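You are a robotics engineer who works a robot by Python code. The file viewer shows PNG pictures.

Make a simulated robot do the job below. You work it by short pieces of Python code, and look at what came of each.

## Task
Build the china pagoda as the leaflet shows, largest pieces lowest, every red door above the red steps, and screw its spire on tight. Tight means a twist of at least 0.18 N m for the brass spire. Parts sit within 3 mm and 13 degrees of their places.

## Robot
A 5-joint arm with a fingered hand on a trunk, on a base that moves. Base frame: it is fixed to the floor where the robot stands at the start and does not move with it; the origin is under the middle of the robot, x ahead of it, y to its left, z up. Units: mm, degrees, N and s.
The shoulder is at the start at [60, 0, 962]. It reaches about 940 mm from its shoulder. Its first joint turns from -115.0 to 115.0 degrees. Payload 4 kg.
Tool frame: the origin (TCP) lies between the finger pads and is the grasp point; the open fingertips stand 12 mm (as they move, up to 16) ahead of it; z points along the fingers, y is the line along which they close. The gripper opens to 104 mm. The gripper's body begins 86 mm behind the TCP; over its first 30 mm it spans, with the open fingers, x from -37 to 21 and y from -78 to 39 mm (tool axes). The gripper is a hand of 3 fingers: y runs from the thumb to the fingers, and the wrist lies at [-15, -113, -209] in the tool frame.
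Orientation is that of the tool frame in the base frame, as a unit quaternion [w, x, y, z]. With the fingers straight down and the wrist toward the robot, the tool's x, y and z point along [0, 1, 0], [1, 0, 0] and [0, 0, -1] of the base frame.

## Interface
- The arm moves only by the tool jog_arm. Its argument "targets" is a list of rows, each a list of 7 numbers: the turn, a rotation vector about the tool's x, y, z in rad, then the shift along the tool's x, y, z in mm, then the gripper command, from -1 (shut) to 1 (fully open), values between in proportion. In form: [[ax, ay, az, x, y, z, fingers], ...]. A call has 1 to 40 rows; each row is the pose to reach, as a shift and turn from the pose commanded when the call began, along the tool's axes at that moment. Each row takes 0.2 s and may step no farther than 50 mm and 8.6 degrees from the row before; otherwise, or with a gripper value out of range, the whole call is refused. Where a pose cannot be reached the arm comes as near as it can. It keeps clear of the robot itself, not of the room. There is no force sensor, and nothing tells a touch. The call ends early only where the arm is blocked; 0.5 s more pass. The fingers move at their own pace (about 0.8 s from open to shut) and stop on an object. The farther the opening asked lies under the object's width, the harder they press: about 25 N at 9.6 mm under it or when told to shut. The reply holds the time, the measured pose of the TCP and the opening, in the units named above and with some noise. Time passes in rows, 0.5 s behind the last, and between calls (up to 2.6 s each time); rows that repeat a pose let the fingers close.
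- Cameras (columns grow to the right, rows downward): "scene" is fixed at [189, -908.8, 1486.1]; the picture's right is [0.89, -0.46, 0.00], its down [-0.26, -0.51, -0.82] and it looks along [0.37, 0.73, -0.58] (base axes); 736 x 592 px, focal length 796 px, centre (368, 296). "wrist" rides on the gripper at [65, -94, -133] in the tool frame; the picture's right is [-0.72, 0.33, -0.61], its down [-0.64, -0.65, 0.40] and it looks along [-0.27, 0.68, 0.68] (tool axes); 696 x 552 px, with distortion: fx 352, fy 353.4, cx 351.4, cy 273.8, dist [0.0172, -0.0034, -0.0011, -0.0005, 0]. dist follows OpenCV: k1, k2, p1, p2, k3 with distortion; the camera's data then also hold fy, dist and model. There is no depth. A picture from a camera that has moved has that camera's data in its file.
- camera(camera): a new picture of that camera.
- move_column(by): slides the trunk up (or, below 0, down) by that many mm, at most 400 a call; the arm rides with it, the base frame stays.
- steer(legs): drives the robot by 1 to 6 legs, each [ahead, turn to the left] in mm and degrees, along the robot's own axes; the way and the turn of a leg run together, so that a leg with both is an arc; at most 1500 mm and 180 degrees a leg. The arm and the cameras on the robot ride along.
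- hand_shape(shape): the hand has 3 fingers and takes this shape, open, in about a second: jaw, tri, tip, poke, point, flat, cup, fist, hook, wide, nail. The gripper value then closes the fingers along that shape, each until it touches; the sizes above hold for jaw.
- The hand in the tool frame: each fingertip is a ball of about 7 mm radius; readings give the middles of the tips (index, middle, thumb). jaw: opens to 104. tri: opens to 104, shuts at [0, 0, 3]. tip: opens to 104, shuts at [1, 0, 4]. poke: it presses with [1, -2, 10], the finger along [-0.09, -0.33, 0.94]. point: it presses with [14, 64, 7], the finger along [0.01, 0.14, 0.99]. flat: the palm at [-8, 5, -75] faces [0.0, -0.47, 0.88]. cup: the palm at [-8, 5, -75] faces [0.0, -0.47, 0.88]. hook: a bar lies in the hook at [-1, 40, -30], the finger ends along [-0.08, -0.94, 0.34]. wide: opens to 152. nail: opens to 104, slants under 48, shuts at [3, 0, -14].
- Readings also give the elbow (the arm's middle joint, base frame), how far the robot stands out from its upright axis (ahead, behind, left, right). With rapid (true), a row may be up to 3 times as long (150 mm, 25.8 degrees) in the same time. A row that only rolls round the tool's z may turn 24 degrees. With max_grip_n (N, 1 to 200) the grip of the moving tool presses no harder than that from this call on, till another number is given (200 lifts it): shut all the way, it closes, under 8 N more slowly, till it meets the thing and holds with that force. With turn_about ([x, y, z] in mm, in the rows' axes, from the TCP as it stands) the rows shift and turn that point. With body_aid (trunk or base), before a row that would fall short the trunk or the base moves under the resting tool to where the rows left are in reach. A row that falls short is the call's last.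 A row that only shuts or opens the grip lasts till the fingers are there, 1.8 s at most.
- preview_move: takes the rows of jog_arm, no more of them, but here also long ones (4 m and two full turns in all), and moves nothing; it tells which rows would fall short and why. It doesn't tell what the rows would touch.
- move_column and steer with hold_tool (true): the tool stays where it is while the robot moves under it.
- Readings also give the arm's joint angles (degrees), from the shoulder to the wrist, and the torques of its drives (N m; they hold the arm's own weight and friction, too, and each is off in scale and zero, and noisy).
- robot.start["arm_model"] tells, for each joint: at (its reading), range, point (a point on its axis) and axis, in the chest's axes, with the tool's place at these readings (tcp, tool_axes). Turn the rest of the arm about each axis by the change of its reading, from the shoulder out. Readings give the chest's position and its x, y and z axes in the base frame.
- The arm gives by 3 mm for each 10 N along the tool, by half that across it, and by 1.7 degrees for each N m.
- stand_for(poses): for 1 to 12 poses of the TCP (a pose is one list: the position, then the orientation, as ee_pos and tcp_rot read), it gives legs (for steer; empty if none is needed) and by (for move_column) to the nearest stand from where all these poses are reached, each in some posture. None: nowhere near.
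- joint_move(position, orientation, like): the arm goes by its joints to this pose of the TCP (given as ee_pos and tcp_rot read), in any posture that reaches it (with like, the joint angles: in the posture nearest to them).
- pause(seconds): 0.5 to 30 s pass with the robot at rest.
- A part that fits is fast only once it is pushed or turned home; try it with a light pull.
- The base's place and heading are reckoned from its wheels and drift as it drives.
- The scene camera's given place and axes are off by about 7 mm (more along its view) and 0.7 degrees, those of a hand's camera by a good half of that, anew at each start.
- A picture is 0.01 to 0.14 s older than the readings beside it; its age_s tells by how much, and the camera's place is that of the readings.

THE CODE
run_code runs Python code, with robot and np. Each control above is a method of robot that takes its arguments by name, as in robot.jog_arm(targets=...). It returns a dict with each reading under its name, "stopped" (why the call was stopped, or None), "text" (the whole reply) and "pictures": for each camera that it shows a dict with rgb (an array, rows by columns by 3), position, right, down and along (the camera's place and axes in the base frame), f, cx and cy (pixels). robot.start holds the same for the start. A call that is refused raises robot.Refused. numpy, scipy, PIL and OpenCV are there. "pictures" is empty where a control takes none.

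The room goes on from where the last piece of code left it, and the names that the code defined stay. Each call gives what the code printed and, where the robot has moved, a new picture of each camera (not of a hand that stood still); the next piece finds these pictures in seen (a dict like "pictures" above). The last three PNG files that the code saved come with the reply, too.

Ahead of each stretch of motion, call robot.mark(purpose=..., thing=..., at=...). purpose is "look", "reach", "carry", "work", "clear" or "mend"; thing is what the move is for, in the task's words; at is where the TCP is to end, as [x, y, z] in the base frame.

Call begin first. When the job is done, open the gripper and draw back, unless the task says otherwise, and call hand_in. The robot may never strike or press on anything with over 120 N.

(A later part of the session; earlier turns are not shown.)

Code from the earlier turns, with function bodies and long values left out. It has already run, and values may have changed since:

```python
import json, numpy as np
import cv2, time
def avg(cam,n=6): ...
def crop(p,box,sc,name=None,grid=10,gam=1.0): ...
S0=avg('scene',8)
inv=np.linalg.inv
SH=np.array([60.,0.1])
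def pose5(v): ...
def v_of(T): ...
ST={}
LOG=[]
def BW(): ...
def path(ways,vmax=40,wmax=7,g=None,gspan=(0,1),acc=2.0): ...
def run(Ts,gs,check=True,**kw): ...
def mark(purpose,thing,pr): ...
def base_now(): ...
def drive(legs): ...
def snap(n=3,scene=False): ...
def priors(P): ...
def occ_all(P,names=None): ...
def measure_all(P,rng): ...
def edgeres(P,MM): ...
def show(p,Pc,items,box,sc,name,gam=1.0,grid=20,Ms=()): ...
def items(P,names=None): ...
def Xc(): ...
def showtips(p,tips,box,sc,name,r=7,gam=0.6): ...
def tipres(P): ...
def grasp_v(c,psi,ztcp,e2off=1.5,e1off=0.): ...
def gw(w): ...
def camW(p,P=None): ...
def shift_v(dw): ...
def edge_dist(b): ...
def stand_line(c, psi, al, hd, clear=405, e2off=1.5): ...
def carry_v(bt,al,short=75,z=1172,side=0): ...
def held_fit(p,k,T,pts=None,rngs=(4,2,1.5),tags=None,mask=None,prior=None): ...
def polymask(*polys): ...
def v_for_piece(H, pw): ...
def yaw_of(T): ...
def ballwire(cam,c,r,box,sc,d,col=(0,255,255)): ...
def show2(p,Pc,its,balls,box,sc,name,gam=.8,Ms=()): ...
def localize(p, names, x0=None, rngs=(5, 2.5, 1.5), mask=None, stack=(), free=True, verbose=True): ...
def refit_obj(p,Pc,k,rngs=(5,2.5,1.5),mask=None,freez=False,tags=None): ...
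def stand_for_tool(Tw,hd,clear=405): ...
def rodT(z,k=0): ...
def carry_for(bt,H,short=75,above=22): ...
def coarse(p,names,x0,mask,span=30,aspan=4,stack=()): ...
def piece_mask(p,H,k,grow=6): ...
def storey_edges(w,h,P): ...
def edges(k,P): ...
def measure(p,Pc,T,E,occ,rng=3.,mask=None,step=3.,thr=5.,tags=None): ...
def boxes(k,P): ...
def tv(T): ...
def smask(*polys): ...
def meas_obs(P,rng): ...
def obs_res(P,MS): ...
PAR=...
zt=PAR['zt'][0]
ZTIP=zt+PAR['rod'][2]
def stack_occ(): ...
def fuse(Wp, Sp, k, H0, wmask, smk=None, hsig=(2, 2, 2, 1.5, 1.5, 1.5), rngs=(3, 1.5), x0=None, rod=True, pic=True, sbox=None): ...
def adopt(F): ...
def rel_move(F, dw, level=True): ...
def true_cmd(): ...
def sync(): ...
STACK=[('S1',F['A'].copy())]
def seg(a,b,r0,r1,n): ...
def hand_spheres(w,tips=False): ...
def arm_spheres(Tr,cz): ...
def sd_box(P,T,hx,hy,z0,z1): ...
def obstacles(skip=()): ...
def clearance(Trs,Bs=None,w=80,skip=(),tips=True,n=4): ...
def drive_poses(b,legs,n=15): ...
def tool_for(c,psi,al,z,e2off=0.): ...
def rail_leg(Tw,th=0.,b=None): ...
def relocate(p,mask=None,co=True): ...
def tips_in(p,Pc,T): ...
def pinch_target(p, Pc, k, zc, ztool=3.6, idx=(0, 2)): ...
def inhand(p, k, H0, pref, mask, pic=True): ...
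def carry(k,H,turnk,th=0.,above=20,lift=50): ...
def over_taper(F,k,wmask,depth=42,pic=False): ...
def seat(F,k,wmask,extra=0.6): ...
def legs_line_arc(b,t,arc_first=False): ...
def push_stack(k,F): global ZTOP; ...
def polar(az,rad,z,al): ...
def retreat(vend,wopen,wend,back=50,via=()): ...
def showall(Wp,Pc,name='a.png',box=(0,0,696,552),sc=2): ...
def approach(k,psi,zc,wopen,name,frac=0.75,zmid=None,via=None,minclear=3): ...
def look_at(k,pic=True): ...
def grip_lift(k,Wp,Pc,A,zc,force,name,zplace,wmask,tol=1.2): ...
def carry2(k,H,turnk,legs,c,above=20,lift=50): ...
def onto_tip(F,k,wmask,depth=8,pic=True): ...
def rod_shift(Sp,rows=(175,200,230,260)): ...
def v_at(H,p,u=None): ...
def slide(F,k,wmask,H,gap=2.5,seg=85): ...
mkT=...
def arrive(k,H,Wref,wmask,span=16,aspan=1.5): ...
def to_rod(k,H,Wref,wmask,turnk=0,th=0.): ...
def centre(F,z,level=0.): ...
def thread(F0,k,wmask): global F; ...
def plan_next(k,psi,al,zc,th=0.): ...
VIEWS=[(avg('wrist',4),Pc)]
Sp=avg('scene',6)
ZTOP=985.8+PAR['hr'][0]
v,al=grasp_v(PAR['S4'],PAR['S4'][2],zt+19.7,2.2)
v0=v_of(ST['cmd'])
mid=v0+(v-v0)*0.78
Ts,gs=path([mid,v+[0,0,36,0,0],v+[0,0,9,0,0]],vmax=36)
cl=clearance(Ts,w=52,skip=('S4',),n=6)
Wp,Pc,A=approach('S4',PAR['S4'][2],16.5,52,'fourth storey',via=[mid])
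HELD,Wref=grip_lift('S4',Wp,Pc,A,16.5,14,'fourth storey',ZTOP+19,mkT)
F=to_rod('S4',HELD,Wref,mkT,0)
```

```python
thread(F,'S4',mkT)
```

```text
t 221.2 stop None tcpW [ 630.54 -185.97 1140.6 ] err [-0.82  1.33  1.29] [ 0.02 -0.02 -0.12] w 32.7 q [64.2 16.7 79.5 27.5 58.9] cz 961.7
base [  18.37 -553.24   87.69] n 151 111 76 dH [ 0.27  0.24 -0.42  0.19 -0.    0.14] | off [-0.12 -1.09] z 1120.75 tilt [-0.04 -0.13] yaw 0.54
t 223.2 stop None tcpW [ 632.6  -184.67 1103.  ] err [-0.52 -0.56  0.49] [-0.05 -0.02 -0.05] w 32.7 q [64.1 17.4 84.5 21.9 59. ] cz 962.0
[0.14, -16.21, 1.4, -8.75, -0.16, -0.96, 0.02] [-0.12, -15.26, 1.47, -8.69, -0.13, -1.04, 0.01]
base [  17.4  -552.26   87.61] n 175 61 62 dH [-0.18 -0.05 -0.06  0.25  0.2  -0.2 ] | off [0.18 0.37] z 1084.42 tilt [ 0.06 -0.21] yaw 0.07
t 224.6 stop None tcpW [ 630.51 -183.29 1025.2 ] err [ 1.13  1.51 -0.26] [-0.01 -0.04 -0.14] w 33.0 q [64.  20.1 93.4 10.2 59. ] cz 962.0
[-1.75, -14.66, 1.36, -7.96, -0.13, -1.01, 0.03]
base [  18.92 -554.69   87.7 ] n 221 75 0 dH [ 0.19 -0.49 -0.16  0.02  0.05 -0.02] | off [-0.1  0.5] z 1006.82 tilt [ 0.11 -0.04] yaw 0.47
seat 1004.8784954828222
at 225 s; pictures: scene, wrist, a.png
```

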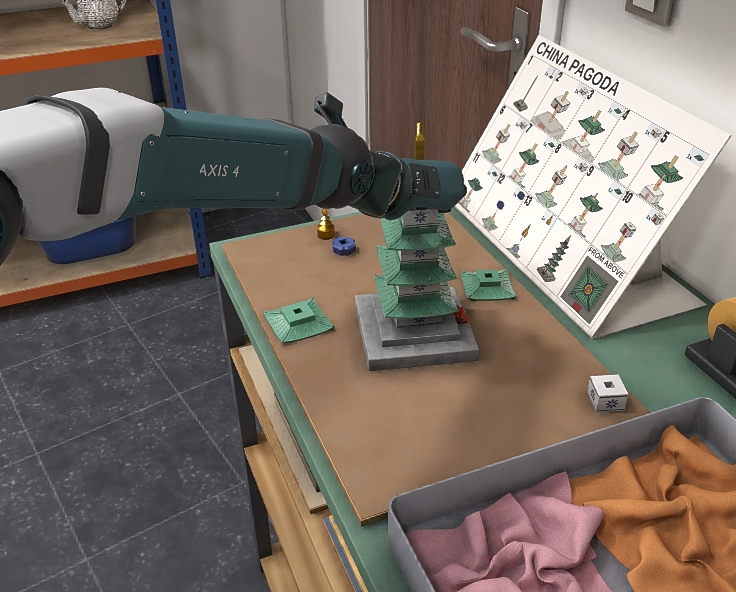

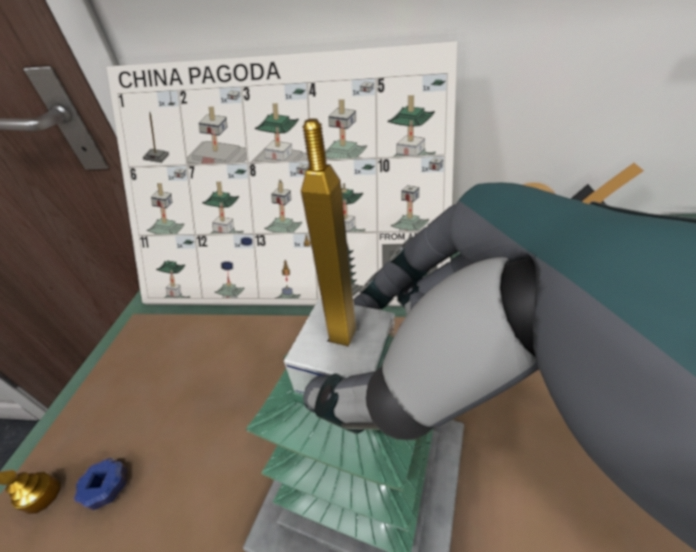

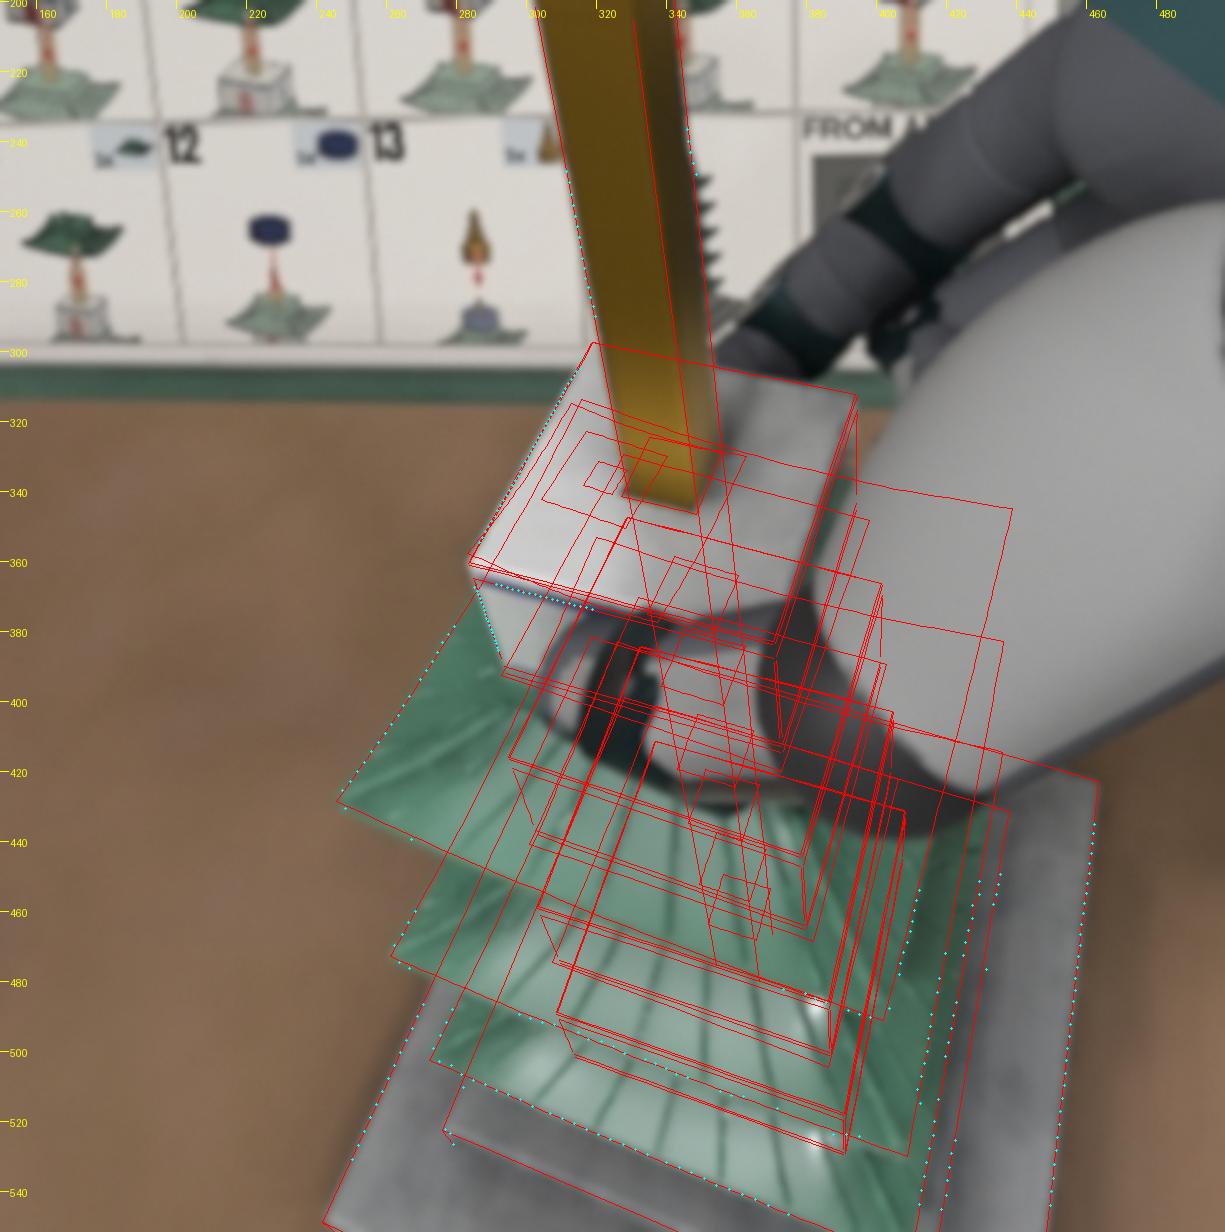

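```python
F=seat(F,'S4',mkT,extra=0.0); adopt(F); push_stack('S4',F); print(ZTOP)
print(PAR['R4'])
for al in (30,34,38,42):
    print(al); legs,c,vg=plan_next('R4',PAR['R4'][2],al,16.3)
v,al=grasp_v(PAR['R4'],PAR['R4'][2],zt+19.5,2.2); print('here',al,v); clearance([pose5(v+[0,0,dz,0,0]) for dz in (0,20,50,90,130)],w=47,skip=('R4',),n=6)
```

```text
t 225.1 stop None tcpW [ 632.67 -182.67 1025.1 ] err [ 1.81 -0.9   1.58] [-0.01  0.17 -0.11] w 33.0 q [64.  20.2 93.6 10.  59. ] cz 962.1
[-1.71, -13.51, 1.27, -7.0, -0.13, -0.58, -0.03] [-1.75, -14.66, 1.36, -7.96, -0.13, -1.01, 0.03]
base [  17.08 -554.39   87.63] n 224 78 0 dH [ 0.04  0.25  0.11  0.04  0.35 -0.07] | off [0.2  0.58] z 1006.08 tilt [ 0.45 -0.22] yaw 0.38
1032.1855288292174
[504.33 -90.55  -2.01]
30
leg 64 0.0 to [  19.73 -490.17   87.63] edge 389 wrist dist 428 joint1 56.1
grasp v [ 417.08 -467.71  852.19   43.76   43.81] ik (array([ 56.08,  21.96, 115.75,  -3.94,  43.81]), np.float64(0.008011595142215467))
clear [('table', 3.5, 0, 47), ('base', 22.3, 0, 29), ('R1', 38.3, 1, 29), ('R2', 42.9, 2, 29), ('R3', 48.4, 3, 28), ('S1', 54.8, 0, 29)] reach 455
34
leg 24 0.0 to [  18.08 -530.15   87.63] edge 387 wrist dist 444 joint1 53.1
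grasp v [ 457.09 -467.71  852.19   41.46   48.26] ik (array([ 53.07,  25.05, 112.55,  -6.13,  48.26]), np.float64(0.00831386271205899))
clear [('table', 3.0, 0, 47), ('base', 20.6, 0, 29), ('R1', 37.8, 1, 29), ('R2', 43.0, 2, 28), ('R3', 48.3, 3, 27), ('S1', 54.3, 0, 29)] reach 467
38
leg -14 0.0 to [  16.51 -568.23   87.63] edge 385 wrist dist 461 joint1 50.4
grasp v [ 495.21 -467.71  852.19   39.     52.39] ik (array([ 50.4 ,  28.24, 109.17,  -8.4 ,  52.39]), np.float64(0.00840089027221695))
clear [('table', 2.6, 0, 47), ('base', 19.0, 0, 29), ('R1', 37.4, 1, 29), ('R2', 42.7, 3, 29), ('R3', 48.0, 3, 27), ('S1', 53.9, 0, 29)] reach 481
42
leg -50 0.0 to [  15.02 -604.24   87.63] edge 384 wrist dist 478 joint1 48.0
grasp v [ 531.24 -467.71  852.19   36.41   56.24] ik (array([ 48.04,  31.49, 105.66, -10.73,  56.24]), np.float64(0.00829530806645073))
clear [('table', 2.2, 0, 47), ('base', 17.4, 0, 29), ('R1', 37.2, 1, 29), ('R2', 41.7, 3, 29), ('R3', 47.0, 3, 11), ('S1', 53.5, 0, 29)] reach 494
here 36.5225652697733 [ 481.36 -467.71  852.19   39.93   50.9 ]
clear [('table', 2.7, 0, 47), ('base', 22.7, 0, 29), ('R1', 41.4, 1, 29), ('R2', 45.2, 1, 11), ('R3', 49.0, 4, 29), ('S1', 57.9, 0, 29)] reach 489
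at 225 s; pictures: scene, wrist
```

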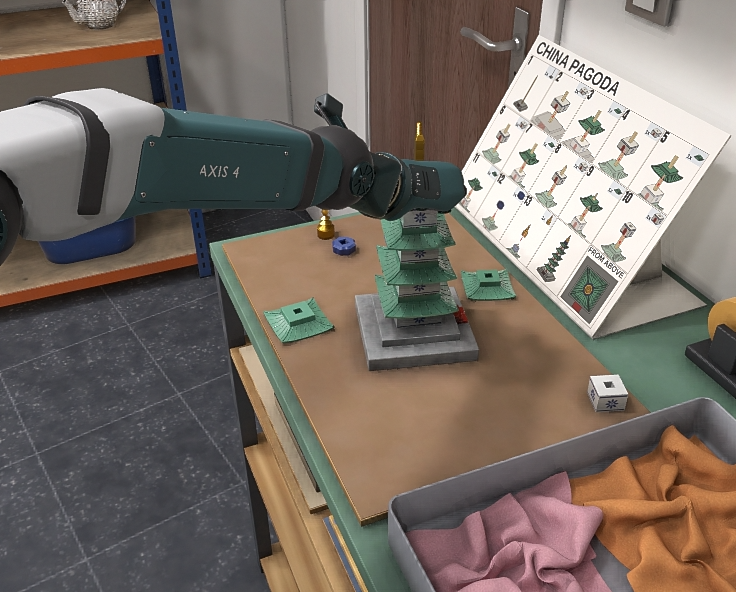

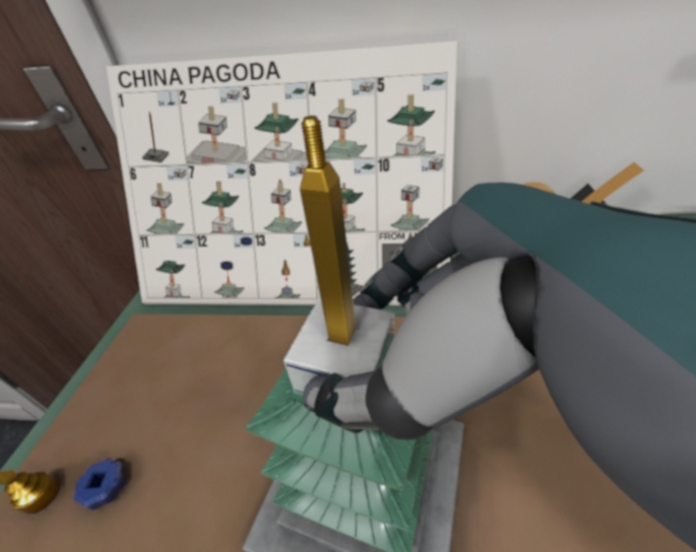

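```python
STACK[-1][1][2,3]=1005.7; ZTOP=1005.7+PAR['hs'][0]
v0=v_of(ST['cmd']); d=v0[:2]-SH; print(np.degrees(np.arctan2(d[1],d[0])),np.linalg.norm(d)); d=v[:2]-SH; print(np.degrees(np.arctan2(d[1],d[0])),np.linalg.norm(d))
vend=polar(-57,575,1035,41)
Ts,gs=retreat(v+[0,0,9,0,0],48,47,via=[vend,polar(-50,598,945,38),v+[0,0,40,0,0]])
Ts+=[pose5(v+[0,0,3,0,0]),pose5(v)]; gs+=[gs[-1]]*2
for i,T in enumerate(Ts):
    print(i,(BW()@T)[:3,3].round(0),end=' '); clearance([T],w=48,skip=('R4',),n=3)
```

```text
-60.846304387026784 685.1238844811717
-47.99040171824835 629.594802513269
0 [ 631. -186. 1024.] clear [('S4', 1.9, 0, 39), ('R3', 7.5, 0, 47), ('rod', 16.1, 0, 39)] reach 529
1 [ 630. -193. 1031.] clear [('S4', 0.1, 0, 39), ('R3', 14.1, 0, 47), ('rod', 14.4, 0, 39)] reach 529
2 [ 627. -207. 1046.] clear [('S4', 6.0, 0, 39), ('rod', 17.6, 0, 39), ('R3', 28.5, 0, 47)] reach 526
3 [ 607. -218. 1058.] clear [('S4', 24.3, 0, 47), ('rod', 26.2, 0, 43), ('R3', 42.1, 0, 47)] reach 512
4 [ 577. -214. 1053.] clear [('S4', 24.1, 0, 43), ('rod', 28.1, 0, 43), ('R3', 42.6, 0, 47)] reach 490
5 [ 546. -210. 1047.] clear [('S4', 29.5, 0, 43), ('R3', 42.6, 0, 47), ('rod', 45.4, 0, 43)] reach 470
6 [ 517. -203. 1037.] clear [('R3', 42.9, 0, 47), ('S4', 50.5, 0, 43), ('S3', 65.6, 0, 47)] reach 451
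7 [ 504. -186. 1015.] clear [('R3', 41.1, 0, 46), ('S4', 54.4, 0, 23), ('S3', 64.6, 0, 47)] reach 442
8 [ 497. -166.  991.] clear [('R3', 35.5, 0, 29), ('S4', 56.4, 0, 23), ('S3', 59.7, 0, 29)] reach 438
9 [ 494. -147.  967.] clear [('R3', 38.7, 0, 29), ('R2', 52.1, 0, 29), ('S3', 57.9, 0, 29)] reach 439
10 [ 493. -127.  942.] clear [('R2', 45.7, 0, 29), ('R3', 48.8, 0, 27), ('S3', 63.6, 0, 29)] reach 443
11 [ 499. -106.  920.] clear [('R2', 44.4, 0, 29), ('R3', 48.6, 0, 11), ('R1', 56.0, 0, 29)] reach 456
12 [504. -93. 893.] clear [('R1', 42.9, 0, 29), ('table', 43.2, 0, 47), ('R2', 46.9, 0, 26)] reach 464
13 [504. -93. 872.] clear [('table', 22.2, 0, 47), ('base', 35.5, 0, 45), ('R1', 40.9, 0, 29)] reach 460
14 [504. -93. 861.] clear [('table', 11.7, 0, 47), ('base', 28.0, 0, 29), ('R1', 42.0, 0, 28)] reach 458
15 [504. -93. 855.] clear [('table', 5.7, 0, 47), ('base', 24.0, 0, 29), ('R1', 42.9, 0, 28)] reach 458
16 [504. -93. 852.] clear [('table', 2.7, 0, 47), ('base', 22.3, 0, 29), ('R1', 43.2, 0, 27)] reach 457
at 225 s; pictures: none, as the robot has not moved
```

```python
vend=polar(-58,585,1048,41)
Ts,gs=retreat(vend,52,48); clearance(Ts[3:],w=50)
mark('clear','fourth storey',vend[:3]); r=run(Ts,gs)
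Wp=snap(); Pc=relocate(Wp,co=False)
v,al=grasp_v(PAR['R4'],PAR['R4'][2],zt+19.5,2.2)
mid=polar(-50,598,945,38)
Ts,gs=path([mid,v+[0,0,36,0,0],v+[0,0,9,0,0]],vmax=36); assert clearance(Ts[:-2],w=48,skip=('R4',))>15
Wp,Pc,A=approach('R4',PAR['R4'][2],16.3,47,'fourth roof',via=[mid])
```

```text
clear [('S4', 24.8, 0, 47), ('rod', 27.3, 1, 43), ('R3', 42.9, 0, 47), ('S3', 60.7, 0, 47)] reach 516
t 228.0 stop None tcpW [ 526.89 -206.39 1046.3 ] err [-1.58  1.35 -1.7 ] [-0.21 -0.1   0.01] w 47.2 q [ 62.    3.4 109.5  14.   55.1] cz 962.0
loc [  16.91 -552.78   87.51] noise [ 0.17  0.   -0.2   0.01  0.08  0.01] n 222 med 0.236
clear [('R3', 35.4, 2, 29), ('R1', 43.4, 6, 29), ('R2', 44.2, 5, 29), ('S4', 44.4, 0, 43)] reach 463
alpha 36.344297296654105 [ 51.34  26.91 110.56  -7.43  50.72]
clear [('table', 2.8, 10, 47), ('base', 22.8, 10, 29), ('R3', 35.8, 2, 29), ('R1', 41.4, 7, 29), ('R2', 44.6, 5, 29)] reach 463
t 230.6 stop None tcpW [504.81 -93.49 851.3 ] err [-0.87 -0.63 -0.89] [-0.09  0.01  0.06] w 47.2 q [ 51.4  26.8 110.6  -7.3  50.7] cz 962.0
loc [  16.35 -552.66   87.62] noise [ 0.01  0.   -0.02 -0.05  0.01 -0.04] n 250 med 0.165
R4 [504.24 -90.65  -2.12   0.28] n 318 med 0.173
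tips on part [ 30.21   1.08  15.76 -33.39   0.23  16.78]
at 231 s; pictures: scene, wrist, a.png
```

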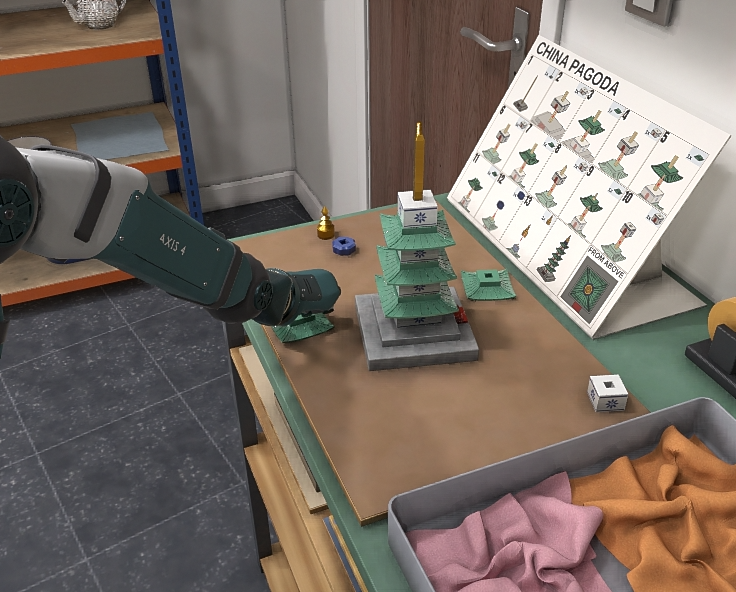

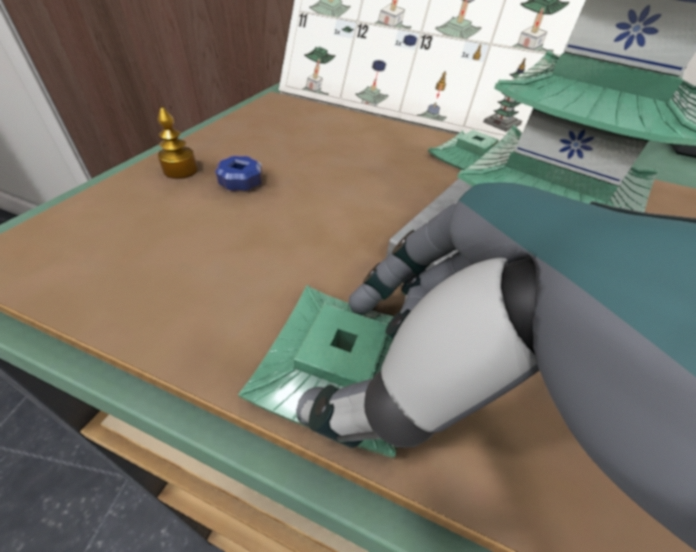

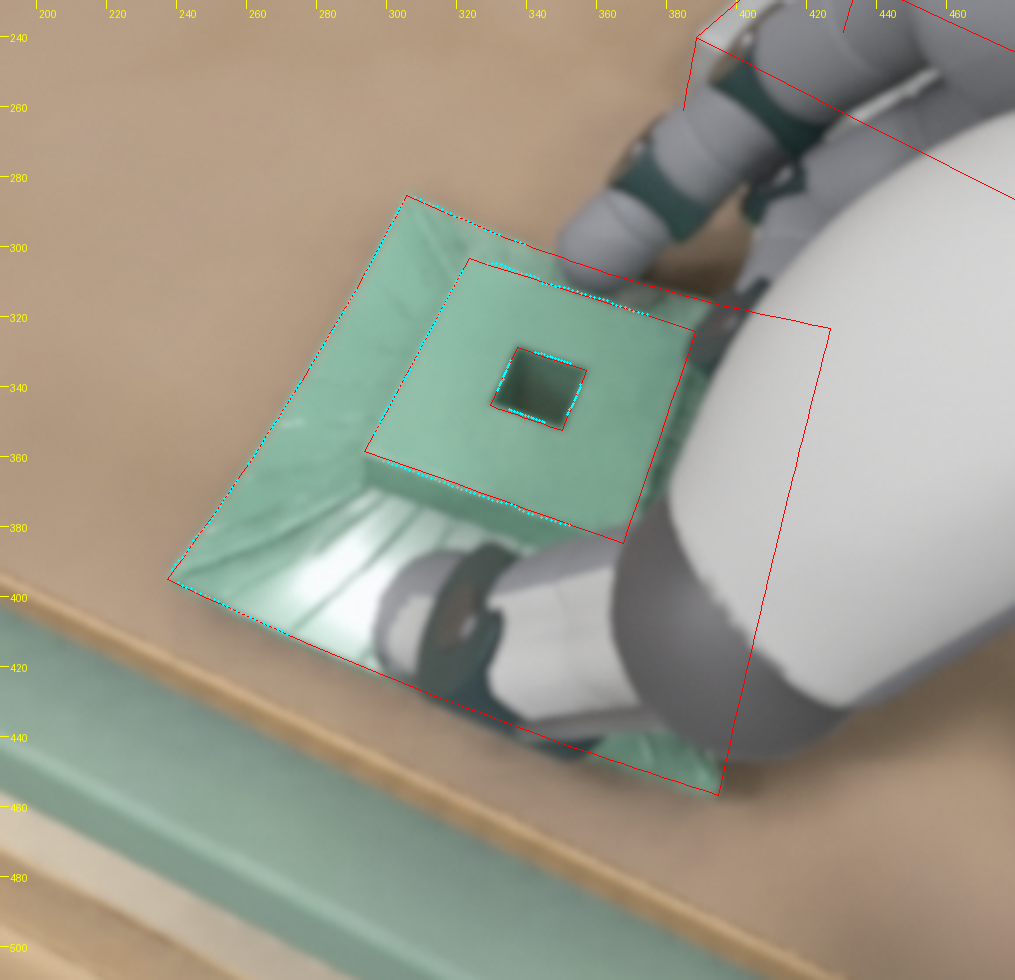

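```python
VIEWS.append((avg('wrist',4),Pc))
HELD,Wref=grip_lift('R4',Wp,Pc,A,16.3,12,'fourth roof',ZTOP+19,mkT)
legs,c=rail_leg(rodT(1100,0)@inv(HELD),0)
vc=carry_for(c,HELD,short=0,above=20); print(vc,v_of(ST['cmd']),(BW()@pose5(vc))[:3,3])
```

```text
corr [ 1.76 -0.79  0.04]
t 232.9 stop None tcpW [504.18 -92.74 853.4 ] err [-0.2   0.16  1.17] [-0.13 -0.02 -0.19] w 29.6 q [ 51.5  27.  110.3  -7.3  50.5] cz 962.1
loc [  16.17 -551.54   87.47] noise [-0.22 -0.    0.3   0.02  0.04  0.02] n 240 med 0.214
R4 [504.21 -90.6   -1.86   0.18] n 294 med 0.173
tips on part [ 23.53   1.85  17.17 -23.17   1.08  17.13]
t 234.4 stop None tcpW [505.25 -92.19 867.  ] err [ 0.32  0.54 -0.23] [ 0.08 -0.22 -0.04] w 30.3 q [ 51.5  25.5 109.8  -5.2  50.6] cz 962.0
in hand: shift [-0.32 -0.45  0.5 ] turn [-0.22  0.28 -0.77]
leg 58 0 to [  18.94 -493.47   87.47] edge 389 wrist dist 483 joint1 68.5
[ 335.63 -598.59 1167.65   39.46   50.63] [ 480.07 -468.68  867.23   40.04   50.72] [ 629.19 -242.56 1167.65]
at 234 s; pictures: scene, wrist, a.png
```

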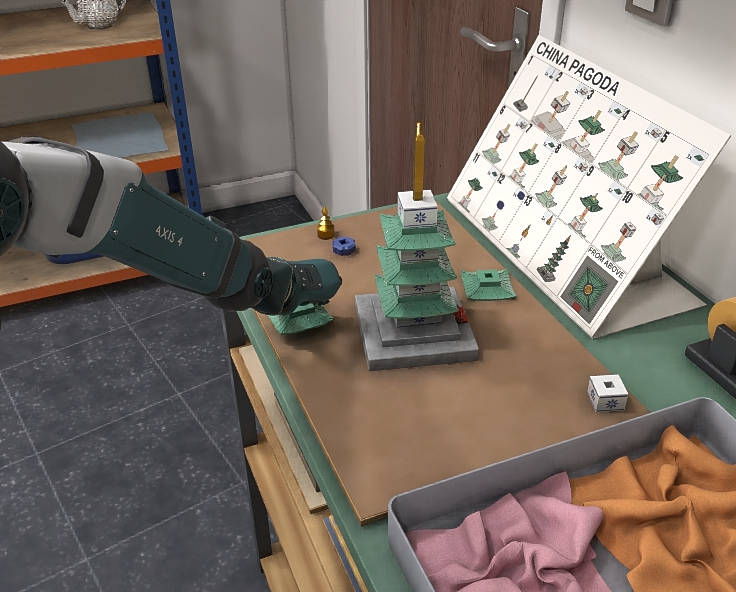

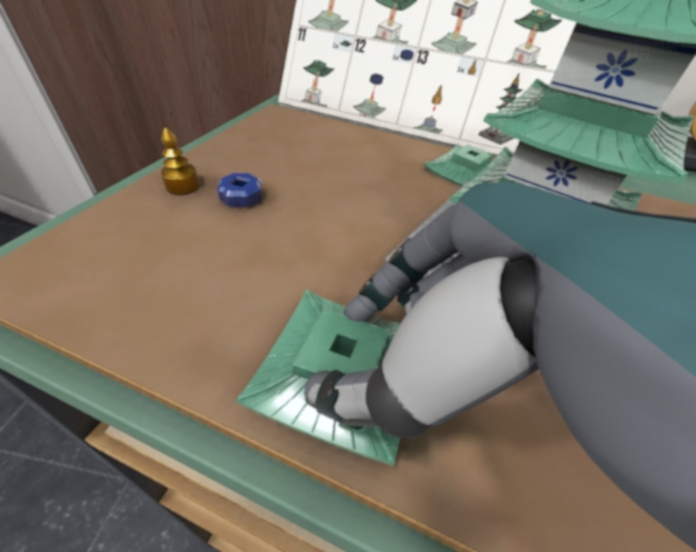

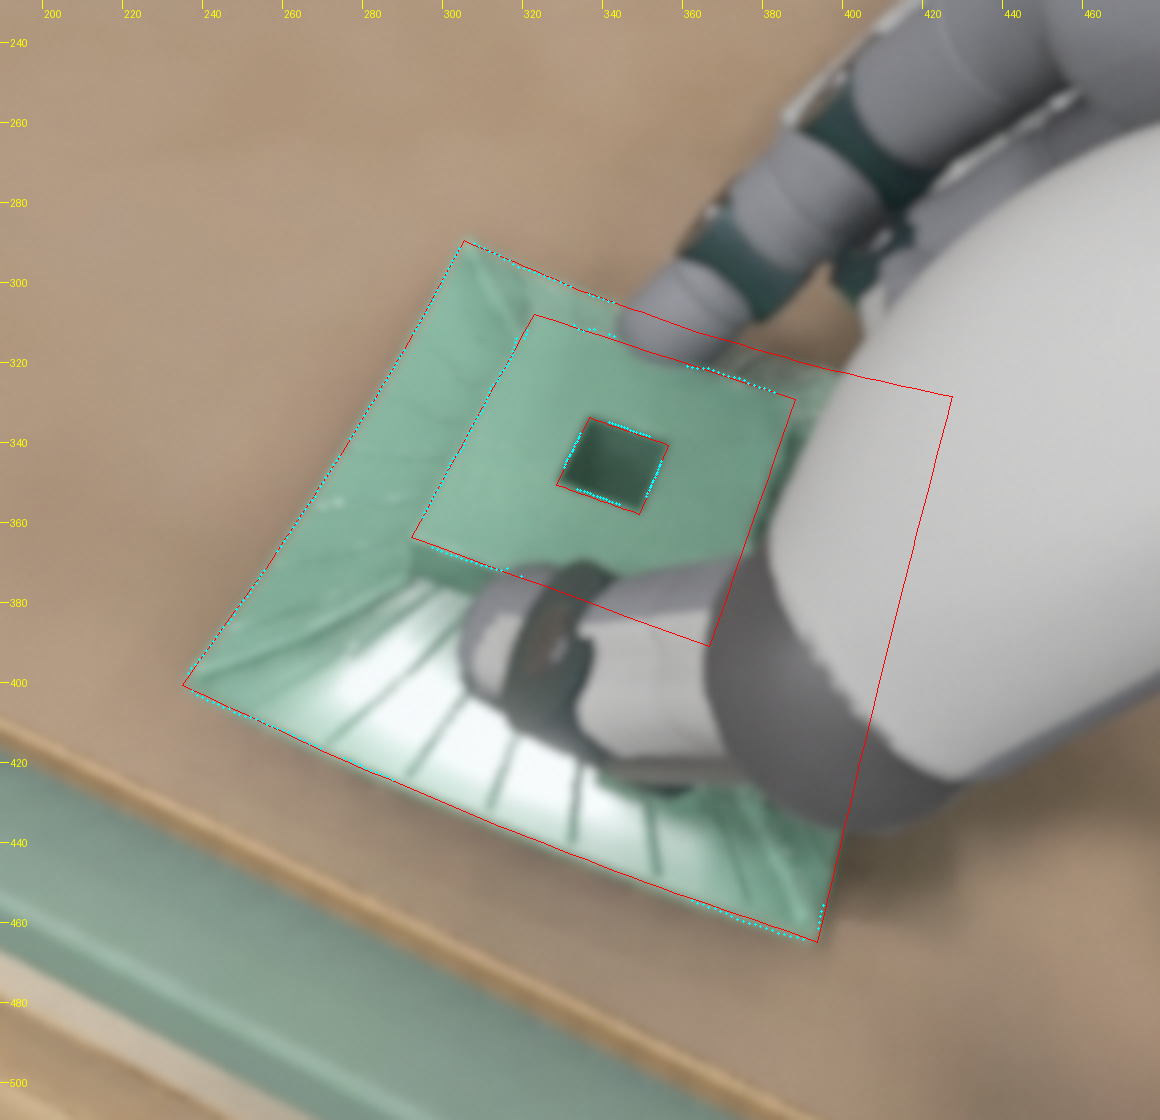

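```python
def carry3(k,H,legs,c,ways,rad):
    Ts,gs=path(ways,vmax=38)
    cl=clearance(Ts[2:],w=ST['r']['width']+5); Bs=drive_poses(base_now(),legs,20); cl=min(cl,clearance([Ts[-1]]*len(Bs),Bs,w=ST['r']['width']+5))
    pc=np.array([(BW()@T@H)[:3,3] for T in Ts]); dd=np.linalg.norm(pc[:,:2]-PAR['base'][:2],axis=1)
    print(np.c_[pc,dd].round(0).tolist())
    assert cl>10 and dd[pc[:,2]<ZTIP+8].min()>rad
    return Ts,gs
vc=carry_for(c,HELD,short=0,above=23); v0=v_of(ST['cmd'])
mid=v0+(vc-v0)*0.12; mid[2]=1085; mid2=v0+(vc-v0)*0.5; mid2[2]=1163
Ts,gs=carry3('R4',HELD,legs,c,[v0+[0,0,80,0,0],mid,mid2,vc],85)
w0=ST['r']['width']; r=run(Ts,gs); assert abs(r['width']-w0)<2.5
drive(legs); F=arrive('R4',HELD,Wref,mkT)
```

```text
clear [('rod', 27.5, 8, 47), ('R3', 48.7, 0, 11), ('R2', 49.9, 0, 29), ('S4', 67.3, 2, 29)] reach 606
clear [('rod', 30.7, 19, 47), ('S4', 123.0, 19, 47), ('R3', 149.3, 19, 47), ('S3', 169.6, 19, 47)] reach 606
[[504.0, -92.0, 859.0, 156.0], [504.0, -92.0, 883.0, 156.0], [504.0, -92.0, 919.0, 156.0], [505.0, -93.0, 955.0, 155.0], [507.0, -96.0, 990.0, 151.0], [512.0, -101.0, 1025.0, 144.0], [518.0, -108.0, 1060.0, 135.0], [527.0, -120.0, 1092.0, 121.0], [541.0, -137.0, 1120.0, 100.0], [560.0, -159.0, 1141.0, 74.0], [582.0, -186.0, 1147.0, 48.0], [605.0, -214.0, 1150.0, 40.0], [620.0, -232.0, 1151.0, 50.0], [628.0, -241.0, 1151.0, 58.0]]
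t 237.6 stop None tcpW [ 628.82 -243.63 1170.4 ] err [-0.99  0.22 -0.25] [ 0.04 -0.14  0.11] w 29.4 q [68.6 16.1 71.6 42.  50.6] cz 962.0
aim [  18.83 -493.56   87.47] odo [  18.8  -493.04   87.47] stop None
t 239.0 stop None tcpW [ 632.79 -185.96 1170.9 ] err [-1.7  -1.21  0.25] [ 0.04 -0.14  0.1 ] w 29.4 q [68.6 16.1 71.5 41.9 50.5] cz 960.9
sync [-1.3   0.5  -0.25] 0.36
in hand: shift [-0.47  0.11  0.85] turn [-0.36 -0.09  1.2 ]
coarse [-0.16  0.25  0.24] [-4.  -4.  -3.5 -3.5 -3.3]
base [  19.09 -496.15   87.71] n 144 229 209 dH [-0.2   0.38 -0.02 -0.01 -0.31  0.97] | off [-0.92 -1.22] z 1150.74 tilt [-0.31  0.14] yaw 1.13
at 239 s; pictures: scene, wrist, a.png, b.png
```

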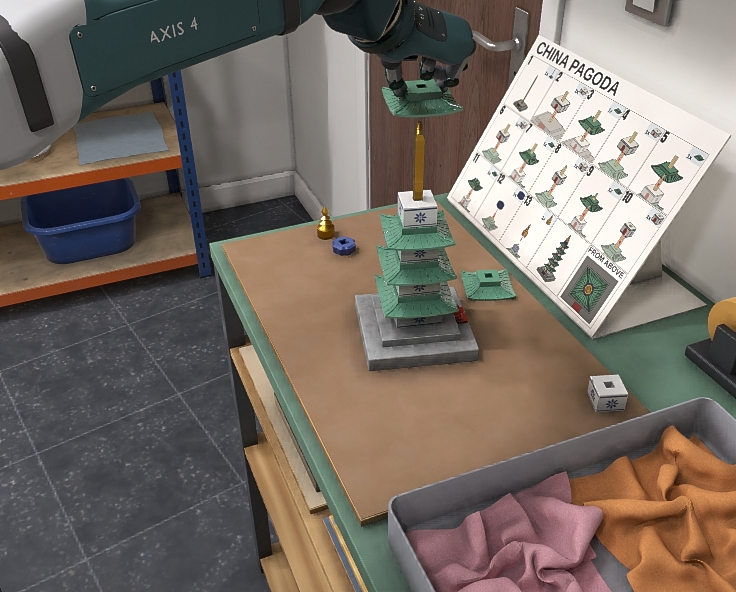

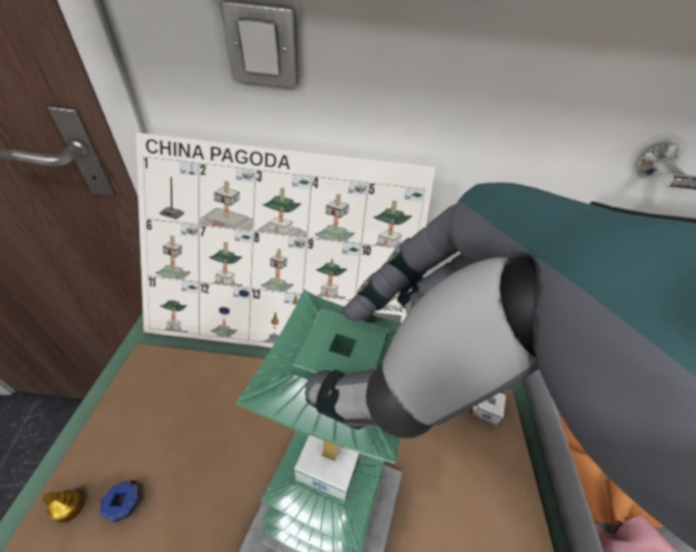

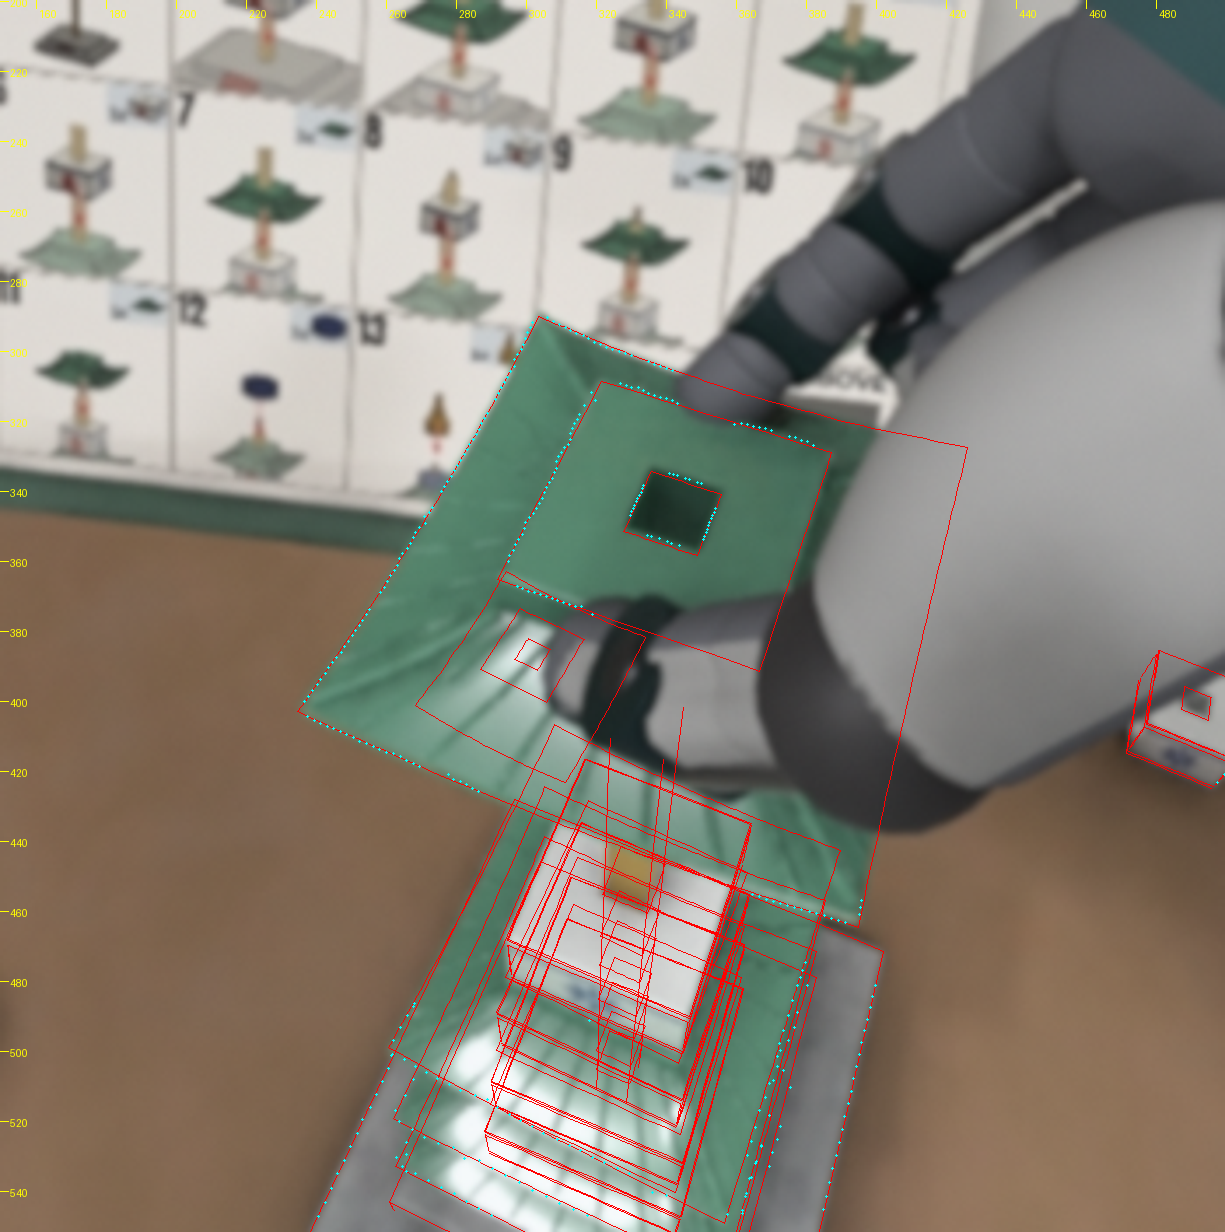

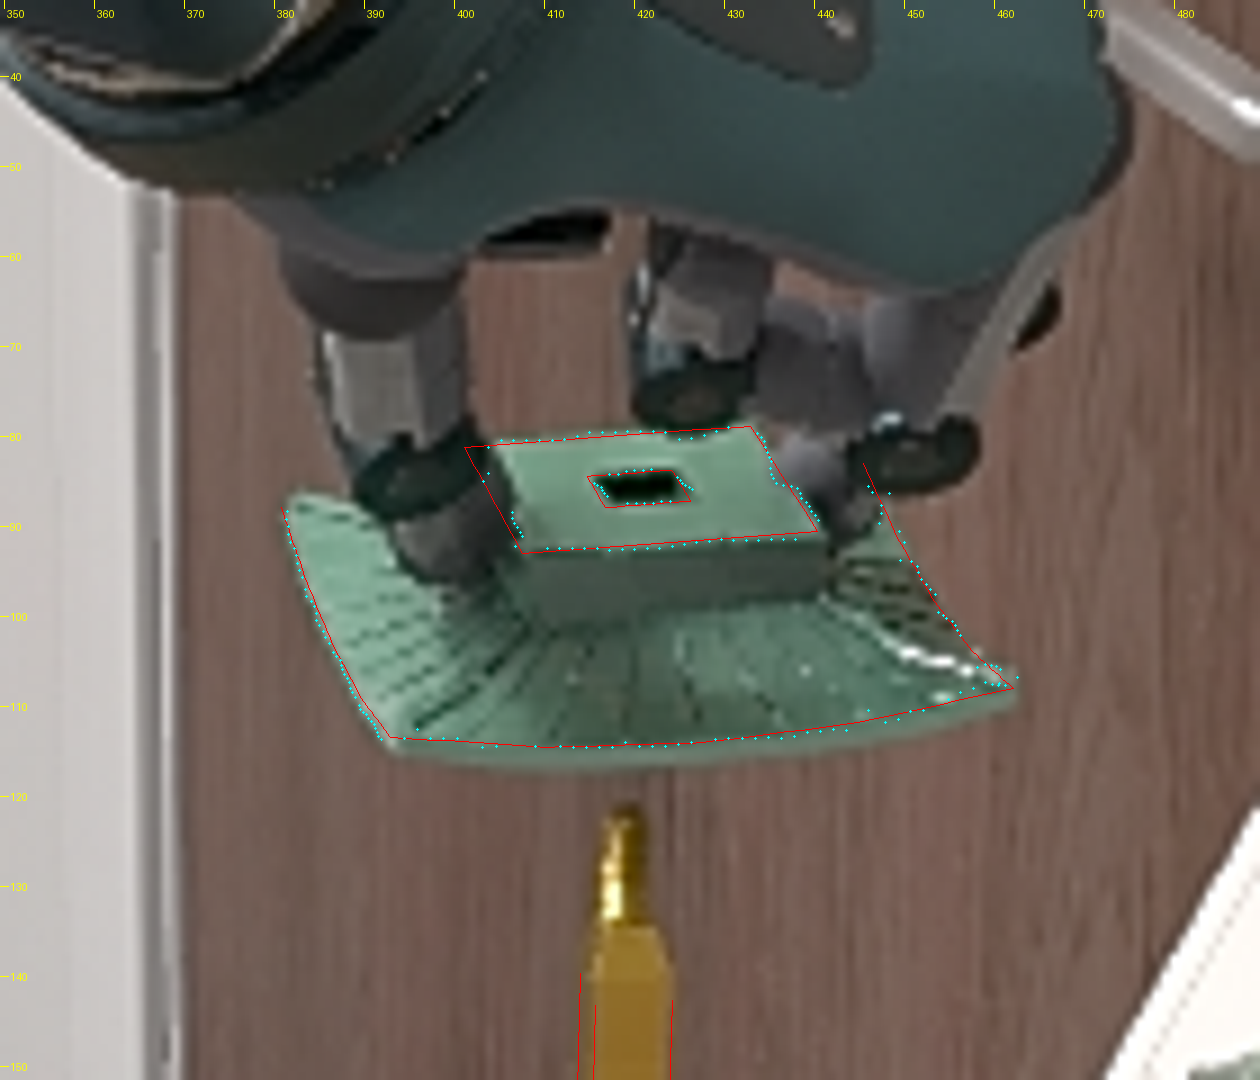

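```python
thread(F,'R4',mkT)
```

```text
t 240.8 stop None tcpW [ 631.88 -186.03 1140.  ] err [-1.56 -0.88  0.4 ] [-0.26 -0.08 -0.05] w 29.2 q [68.6 16.  76.6 37.1 50.5] cz 960.9
base [  18.76 -494.14   87.58] n 156 221 202 dH [ 0.03  0.72  0.63  0.28  0.87 -0.43] | off [1.18 0.16] z 1121.35 tilt [ 0.42 -0.35] yaw 0.57
t 242.8 stop None tcpW [ 630.24 -184.23 1102.9 ] err [-0.2   0.44  0.71] [-0.04  0.09 -0.19] w 29.2 q [68.5 15.5 83.3 30.8 50.6] cz 960.9
[0.38, -16.04, 1.29, -8.74, -0.14, -1.0, -0.02] [-0.77, -14.78, 1.44, -8.66, -0.14, -0.6, -0.03]
base [  19.08 -495.52   87.62] n 188 162 177 dH [ 0.28  0.05 -0.54  0.05 -0.03 -0.11] | off [-1.   0.5] z 1082.9 tilt [-0.3   0.08] yaw 1.06
t 244.0 stop None tcpW [ 629.91 -183.5  1054.3 ] err [0.35 0.68 0.7 ] [-0.09  0.09 -0.03] w 33.1 q [68.5 16.5 89.8 23.2 50.6] cz 960.9
[-0.27, -15.17, 1.32, -8.89, -0.11, -0.7, 0.02]
base [  17.65 -493.16   87.39] n 129 163 0 dH [-0.32 -0.07  0.98 -0.02 -0.47 -0.65] | off [-2.38  0.79] z 1035.35 tilt [-0.6  0.3] yaw 0.2
seat 1031.8094638930872
at 244 s; pictures: scene, wrist, a.png
```

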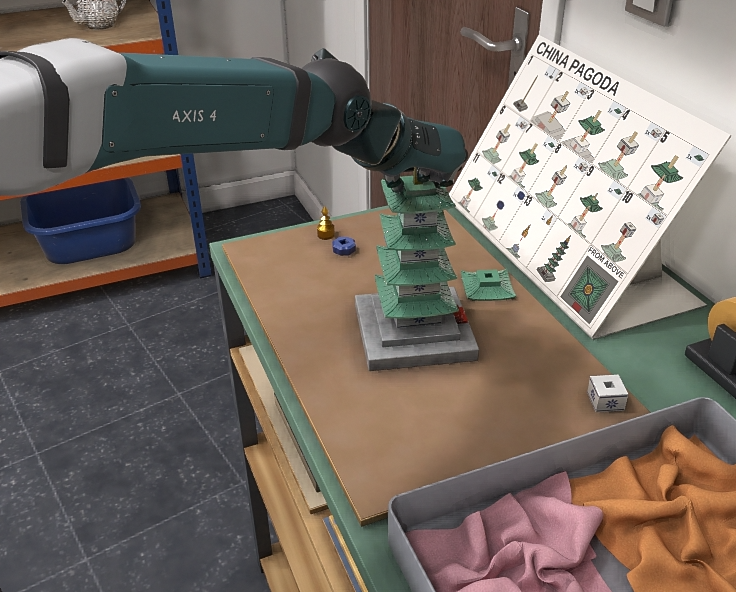

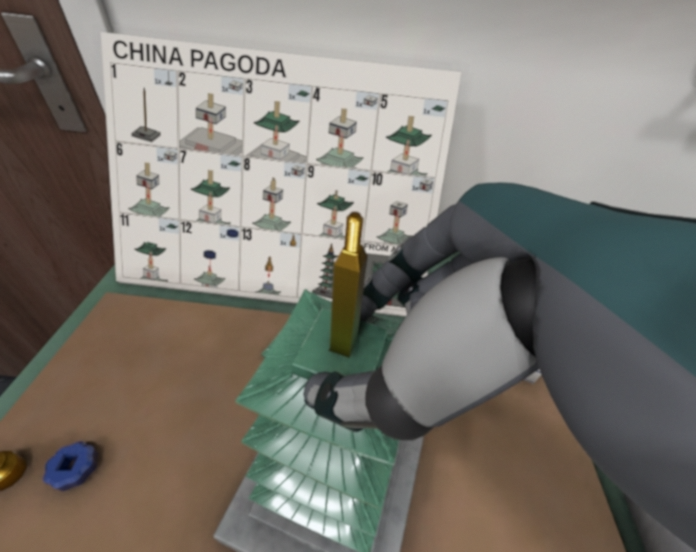

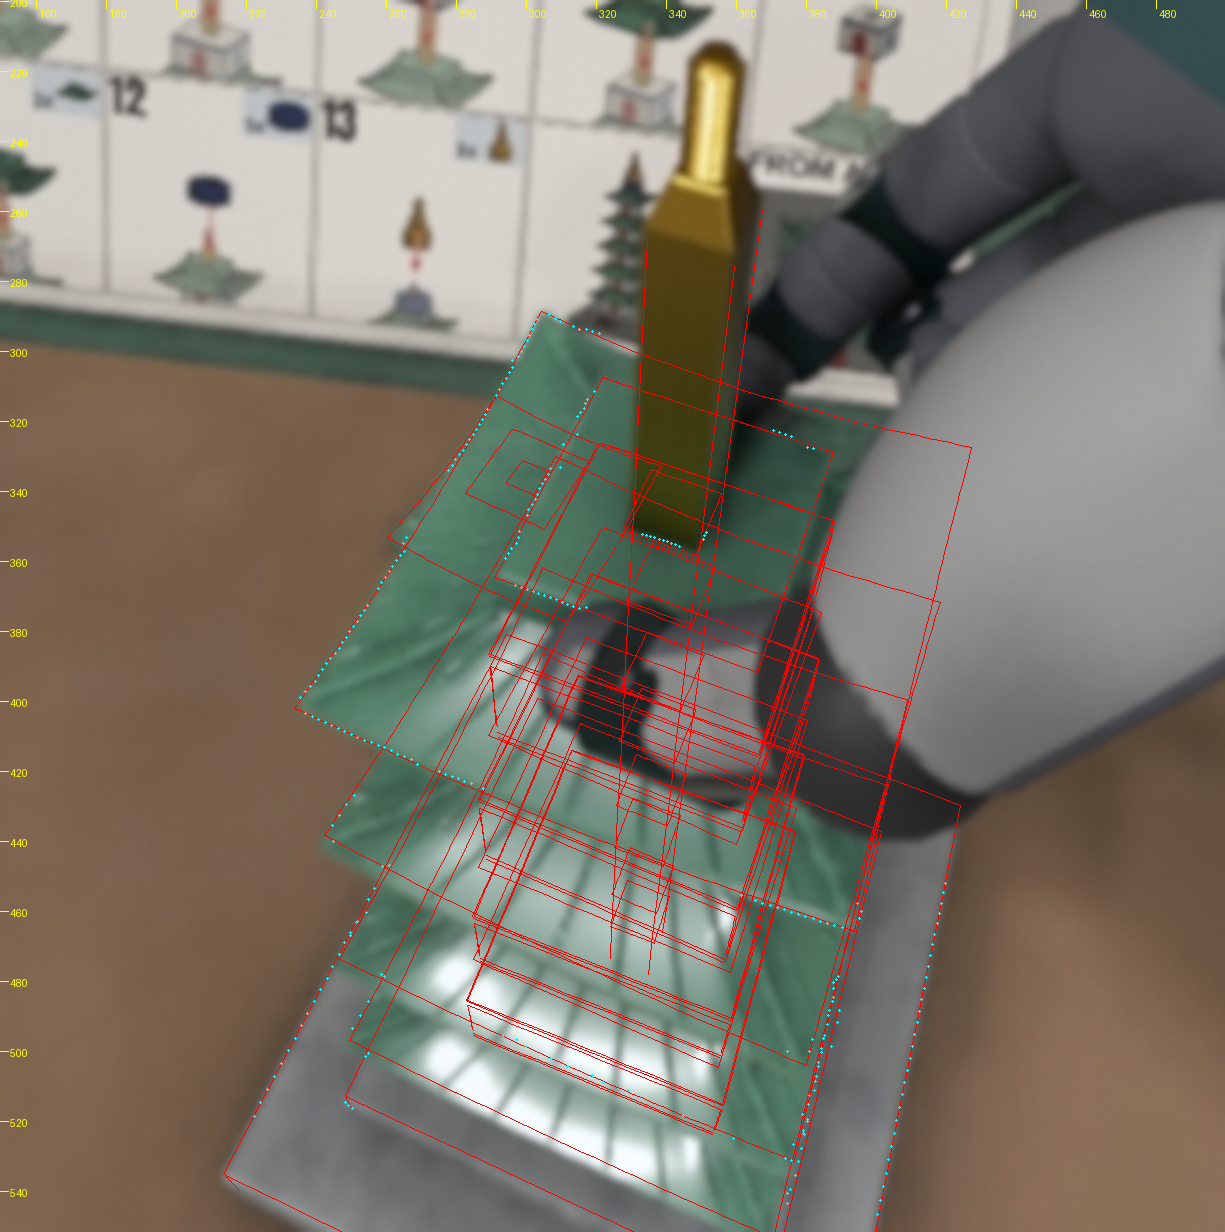

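```python
Sn=avg('scene',6)
def gray(p): return np.asarray(p['rgb'],np.float32).mean(2)
def shift(a,b,box):
    x0,y0,x1,y1=box; A_=gray(a)[y0:y1,x0:x1]; B_=gray(b)[y0:y1,x0:x1]; M=np.eye(2,3,dtype=np.float32)
    cc,M=cv2.findTransformECC(A_,B_,M,cv2.MOTION_TRANSLATION,(3,100,1e-5),None,1); return M[:,2].round(2),round(cc,3)
print('tip',shift(Sp,Sn,(408,116,430,145)),shift(S0,Sn,(408,116,430,145)))
for nm,b in dict(baseL=(352,335,385,375),baseR=(460,335,490,372),R3=(378,228,400,255),ref=(580,365,635,415)).items(): print(nm,shift(Sp,Sn,b),shift(S0,Sn,b))
crop(Sn,(360,110,490,290),7,gam=.8).save('a.png')
for i in range(3):
    r=robot.camera(camera='scene'); print(r['width'],r['joint torques'],r['fingertips'])
print([ (l['t'],l['width'],l['fingertips'][0],l['fingertips'][2]) for l in LOG[-5:]])
```

```text
Traceback (most recent call last):
  File "code98", line 6, in <module>
    print('tip',shift(Sp,Sn,(408,116,430,145)),shift(S0,Sn,(408,116,430,145)))
                ~~~~~^^^^^^^^^^^^^^^^^^^^^^^^^
  File "code98", line 5, in shift
    cc,M=cv2.findTransformECC(A_,B_,M,cv2.MOTION_TRANSLATION,(3,100,1e-5),None,1); return M[:,2].round(2),round(cc,3)
         ~~~~~~~~~~~~~~~~~~~~^^^^^^^^^^^^^^^^^^^^^^^^^^^^^^^^^^^^^^^^^^^^^^^^^^^^
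cv2.error: OpenCV(4.12.0) /io/opencv/modules/video/src/ecc.cpp:589: error: (-7:Iterations do not converge) The algorithm stopped before its convergence. The correlation is going to be minimized. Images may be uncorrelated or non-overlapped in function 'findTransformECC'
at 244 s; pictures: none, as the robot has not moved
```

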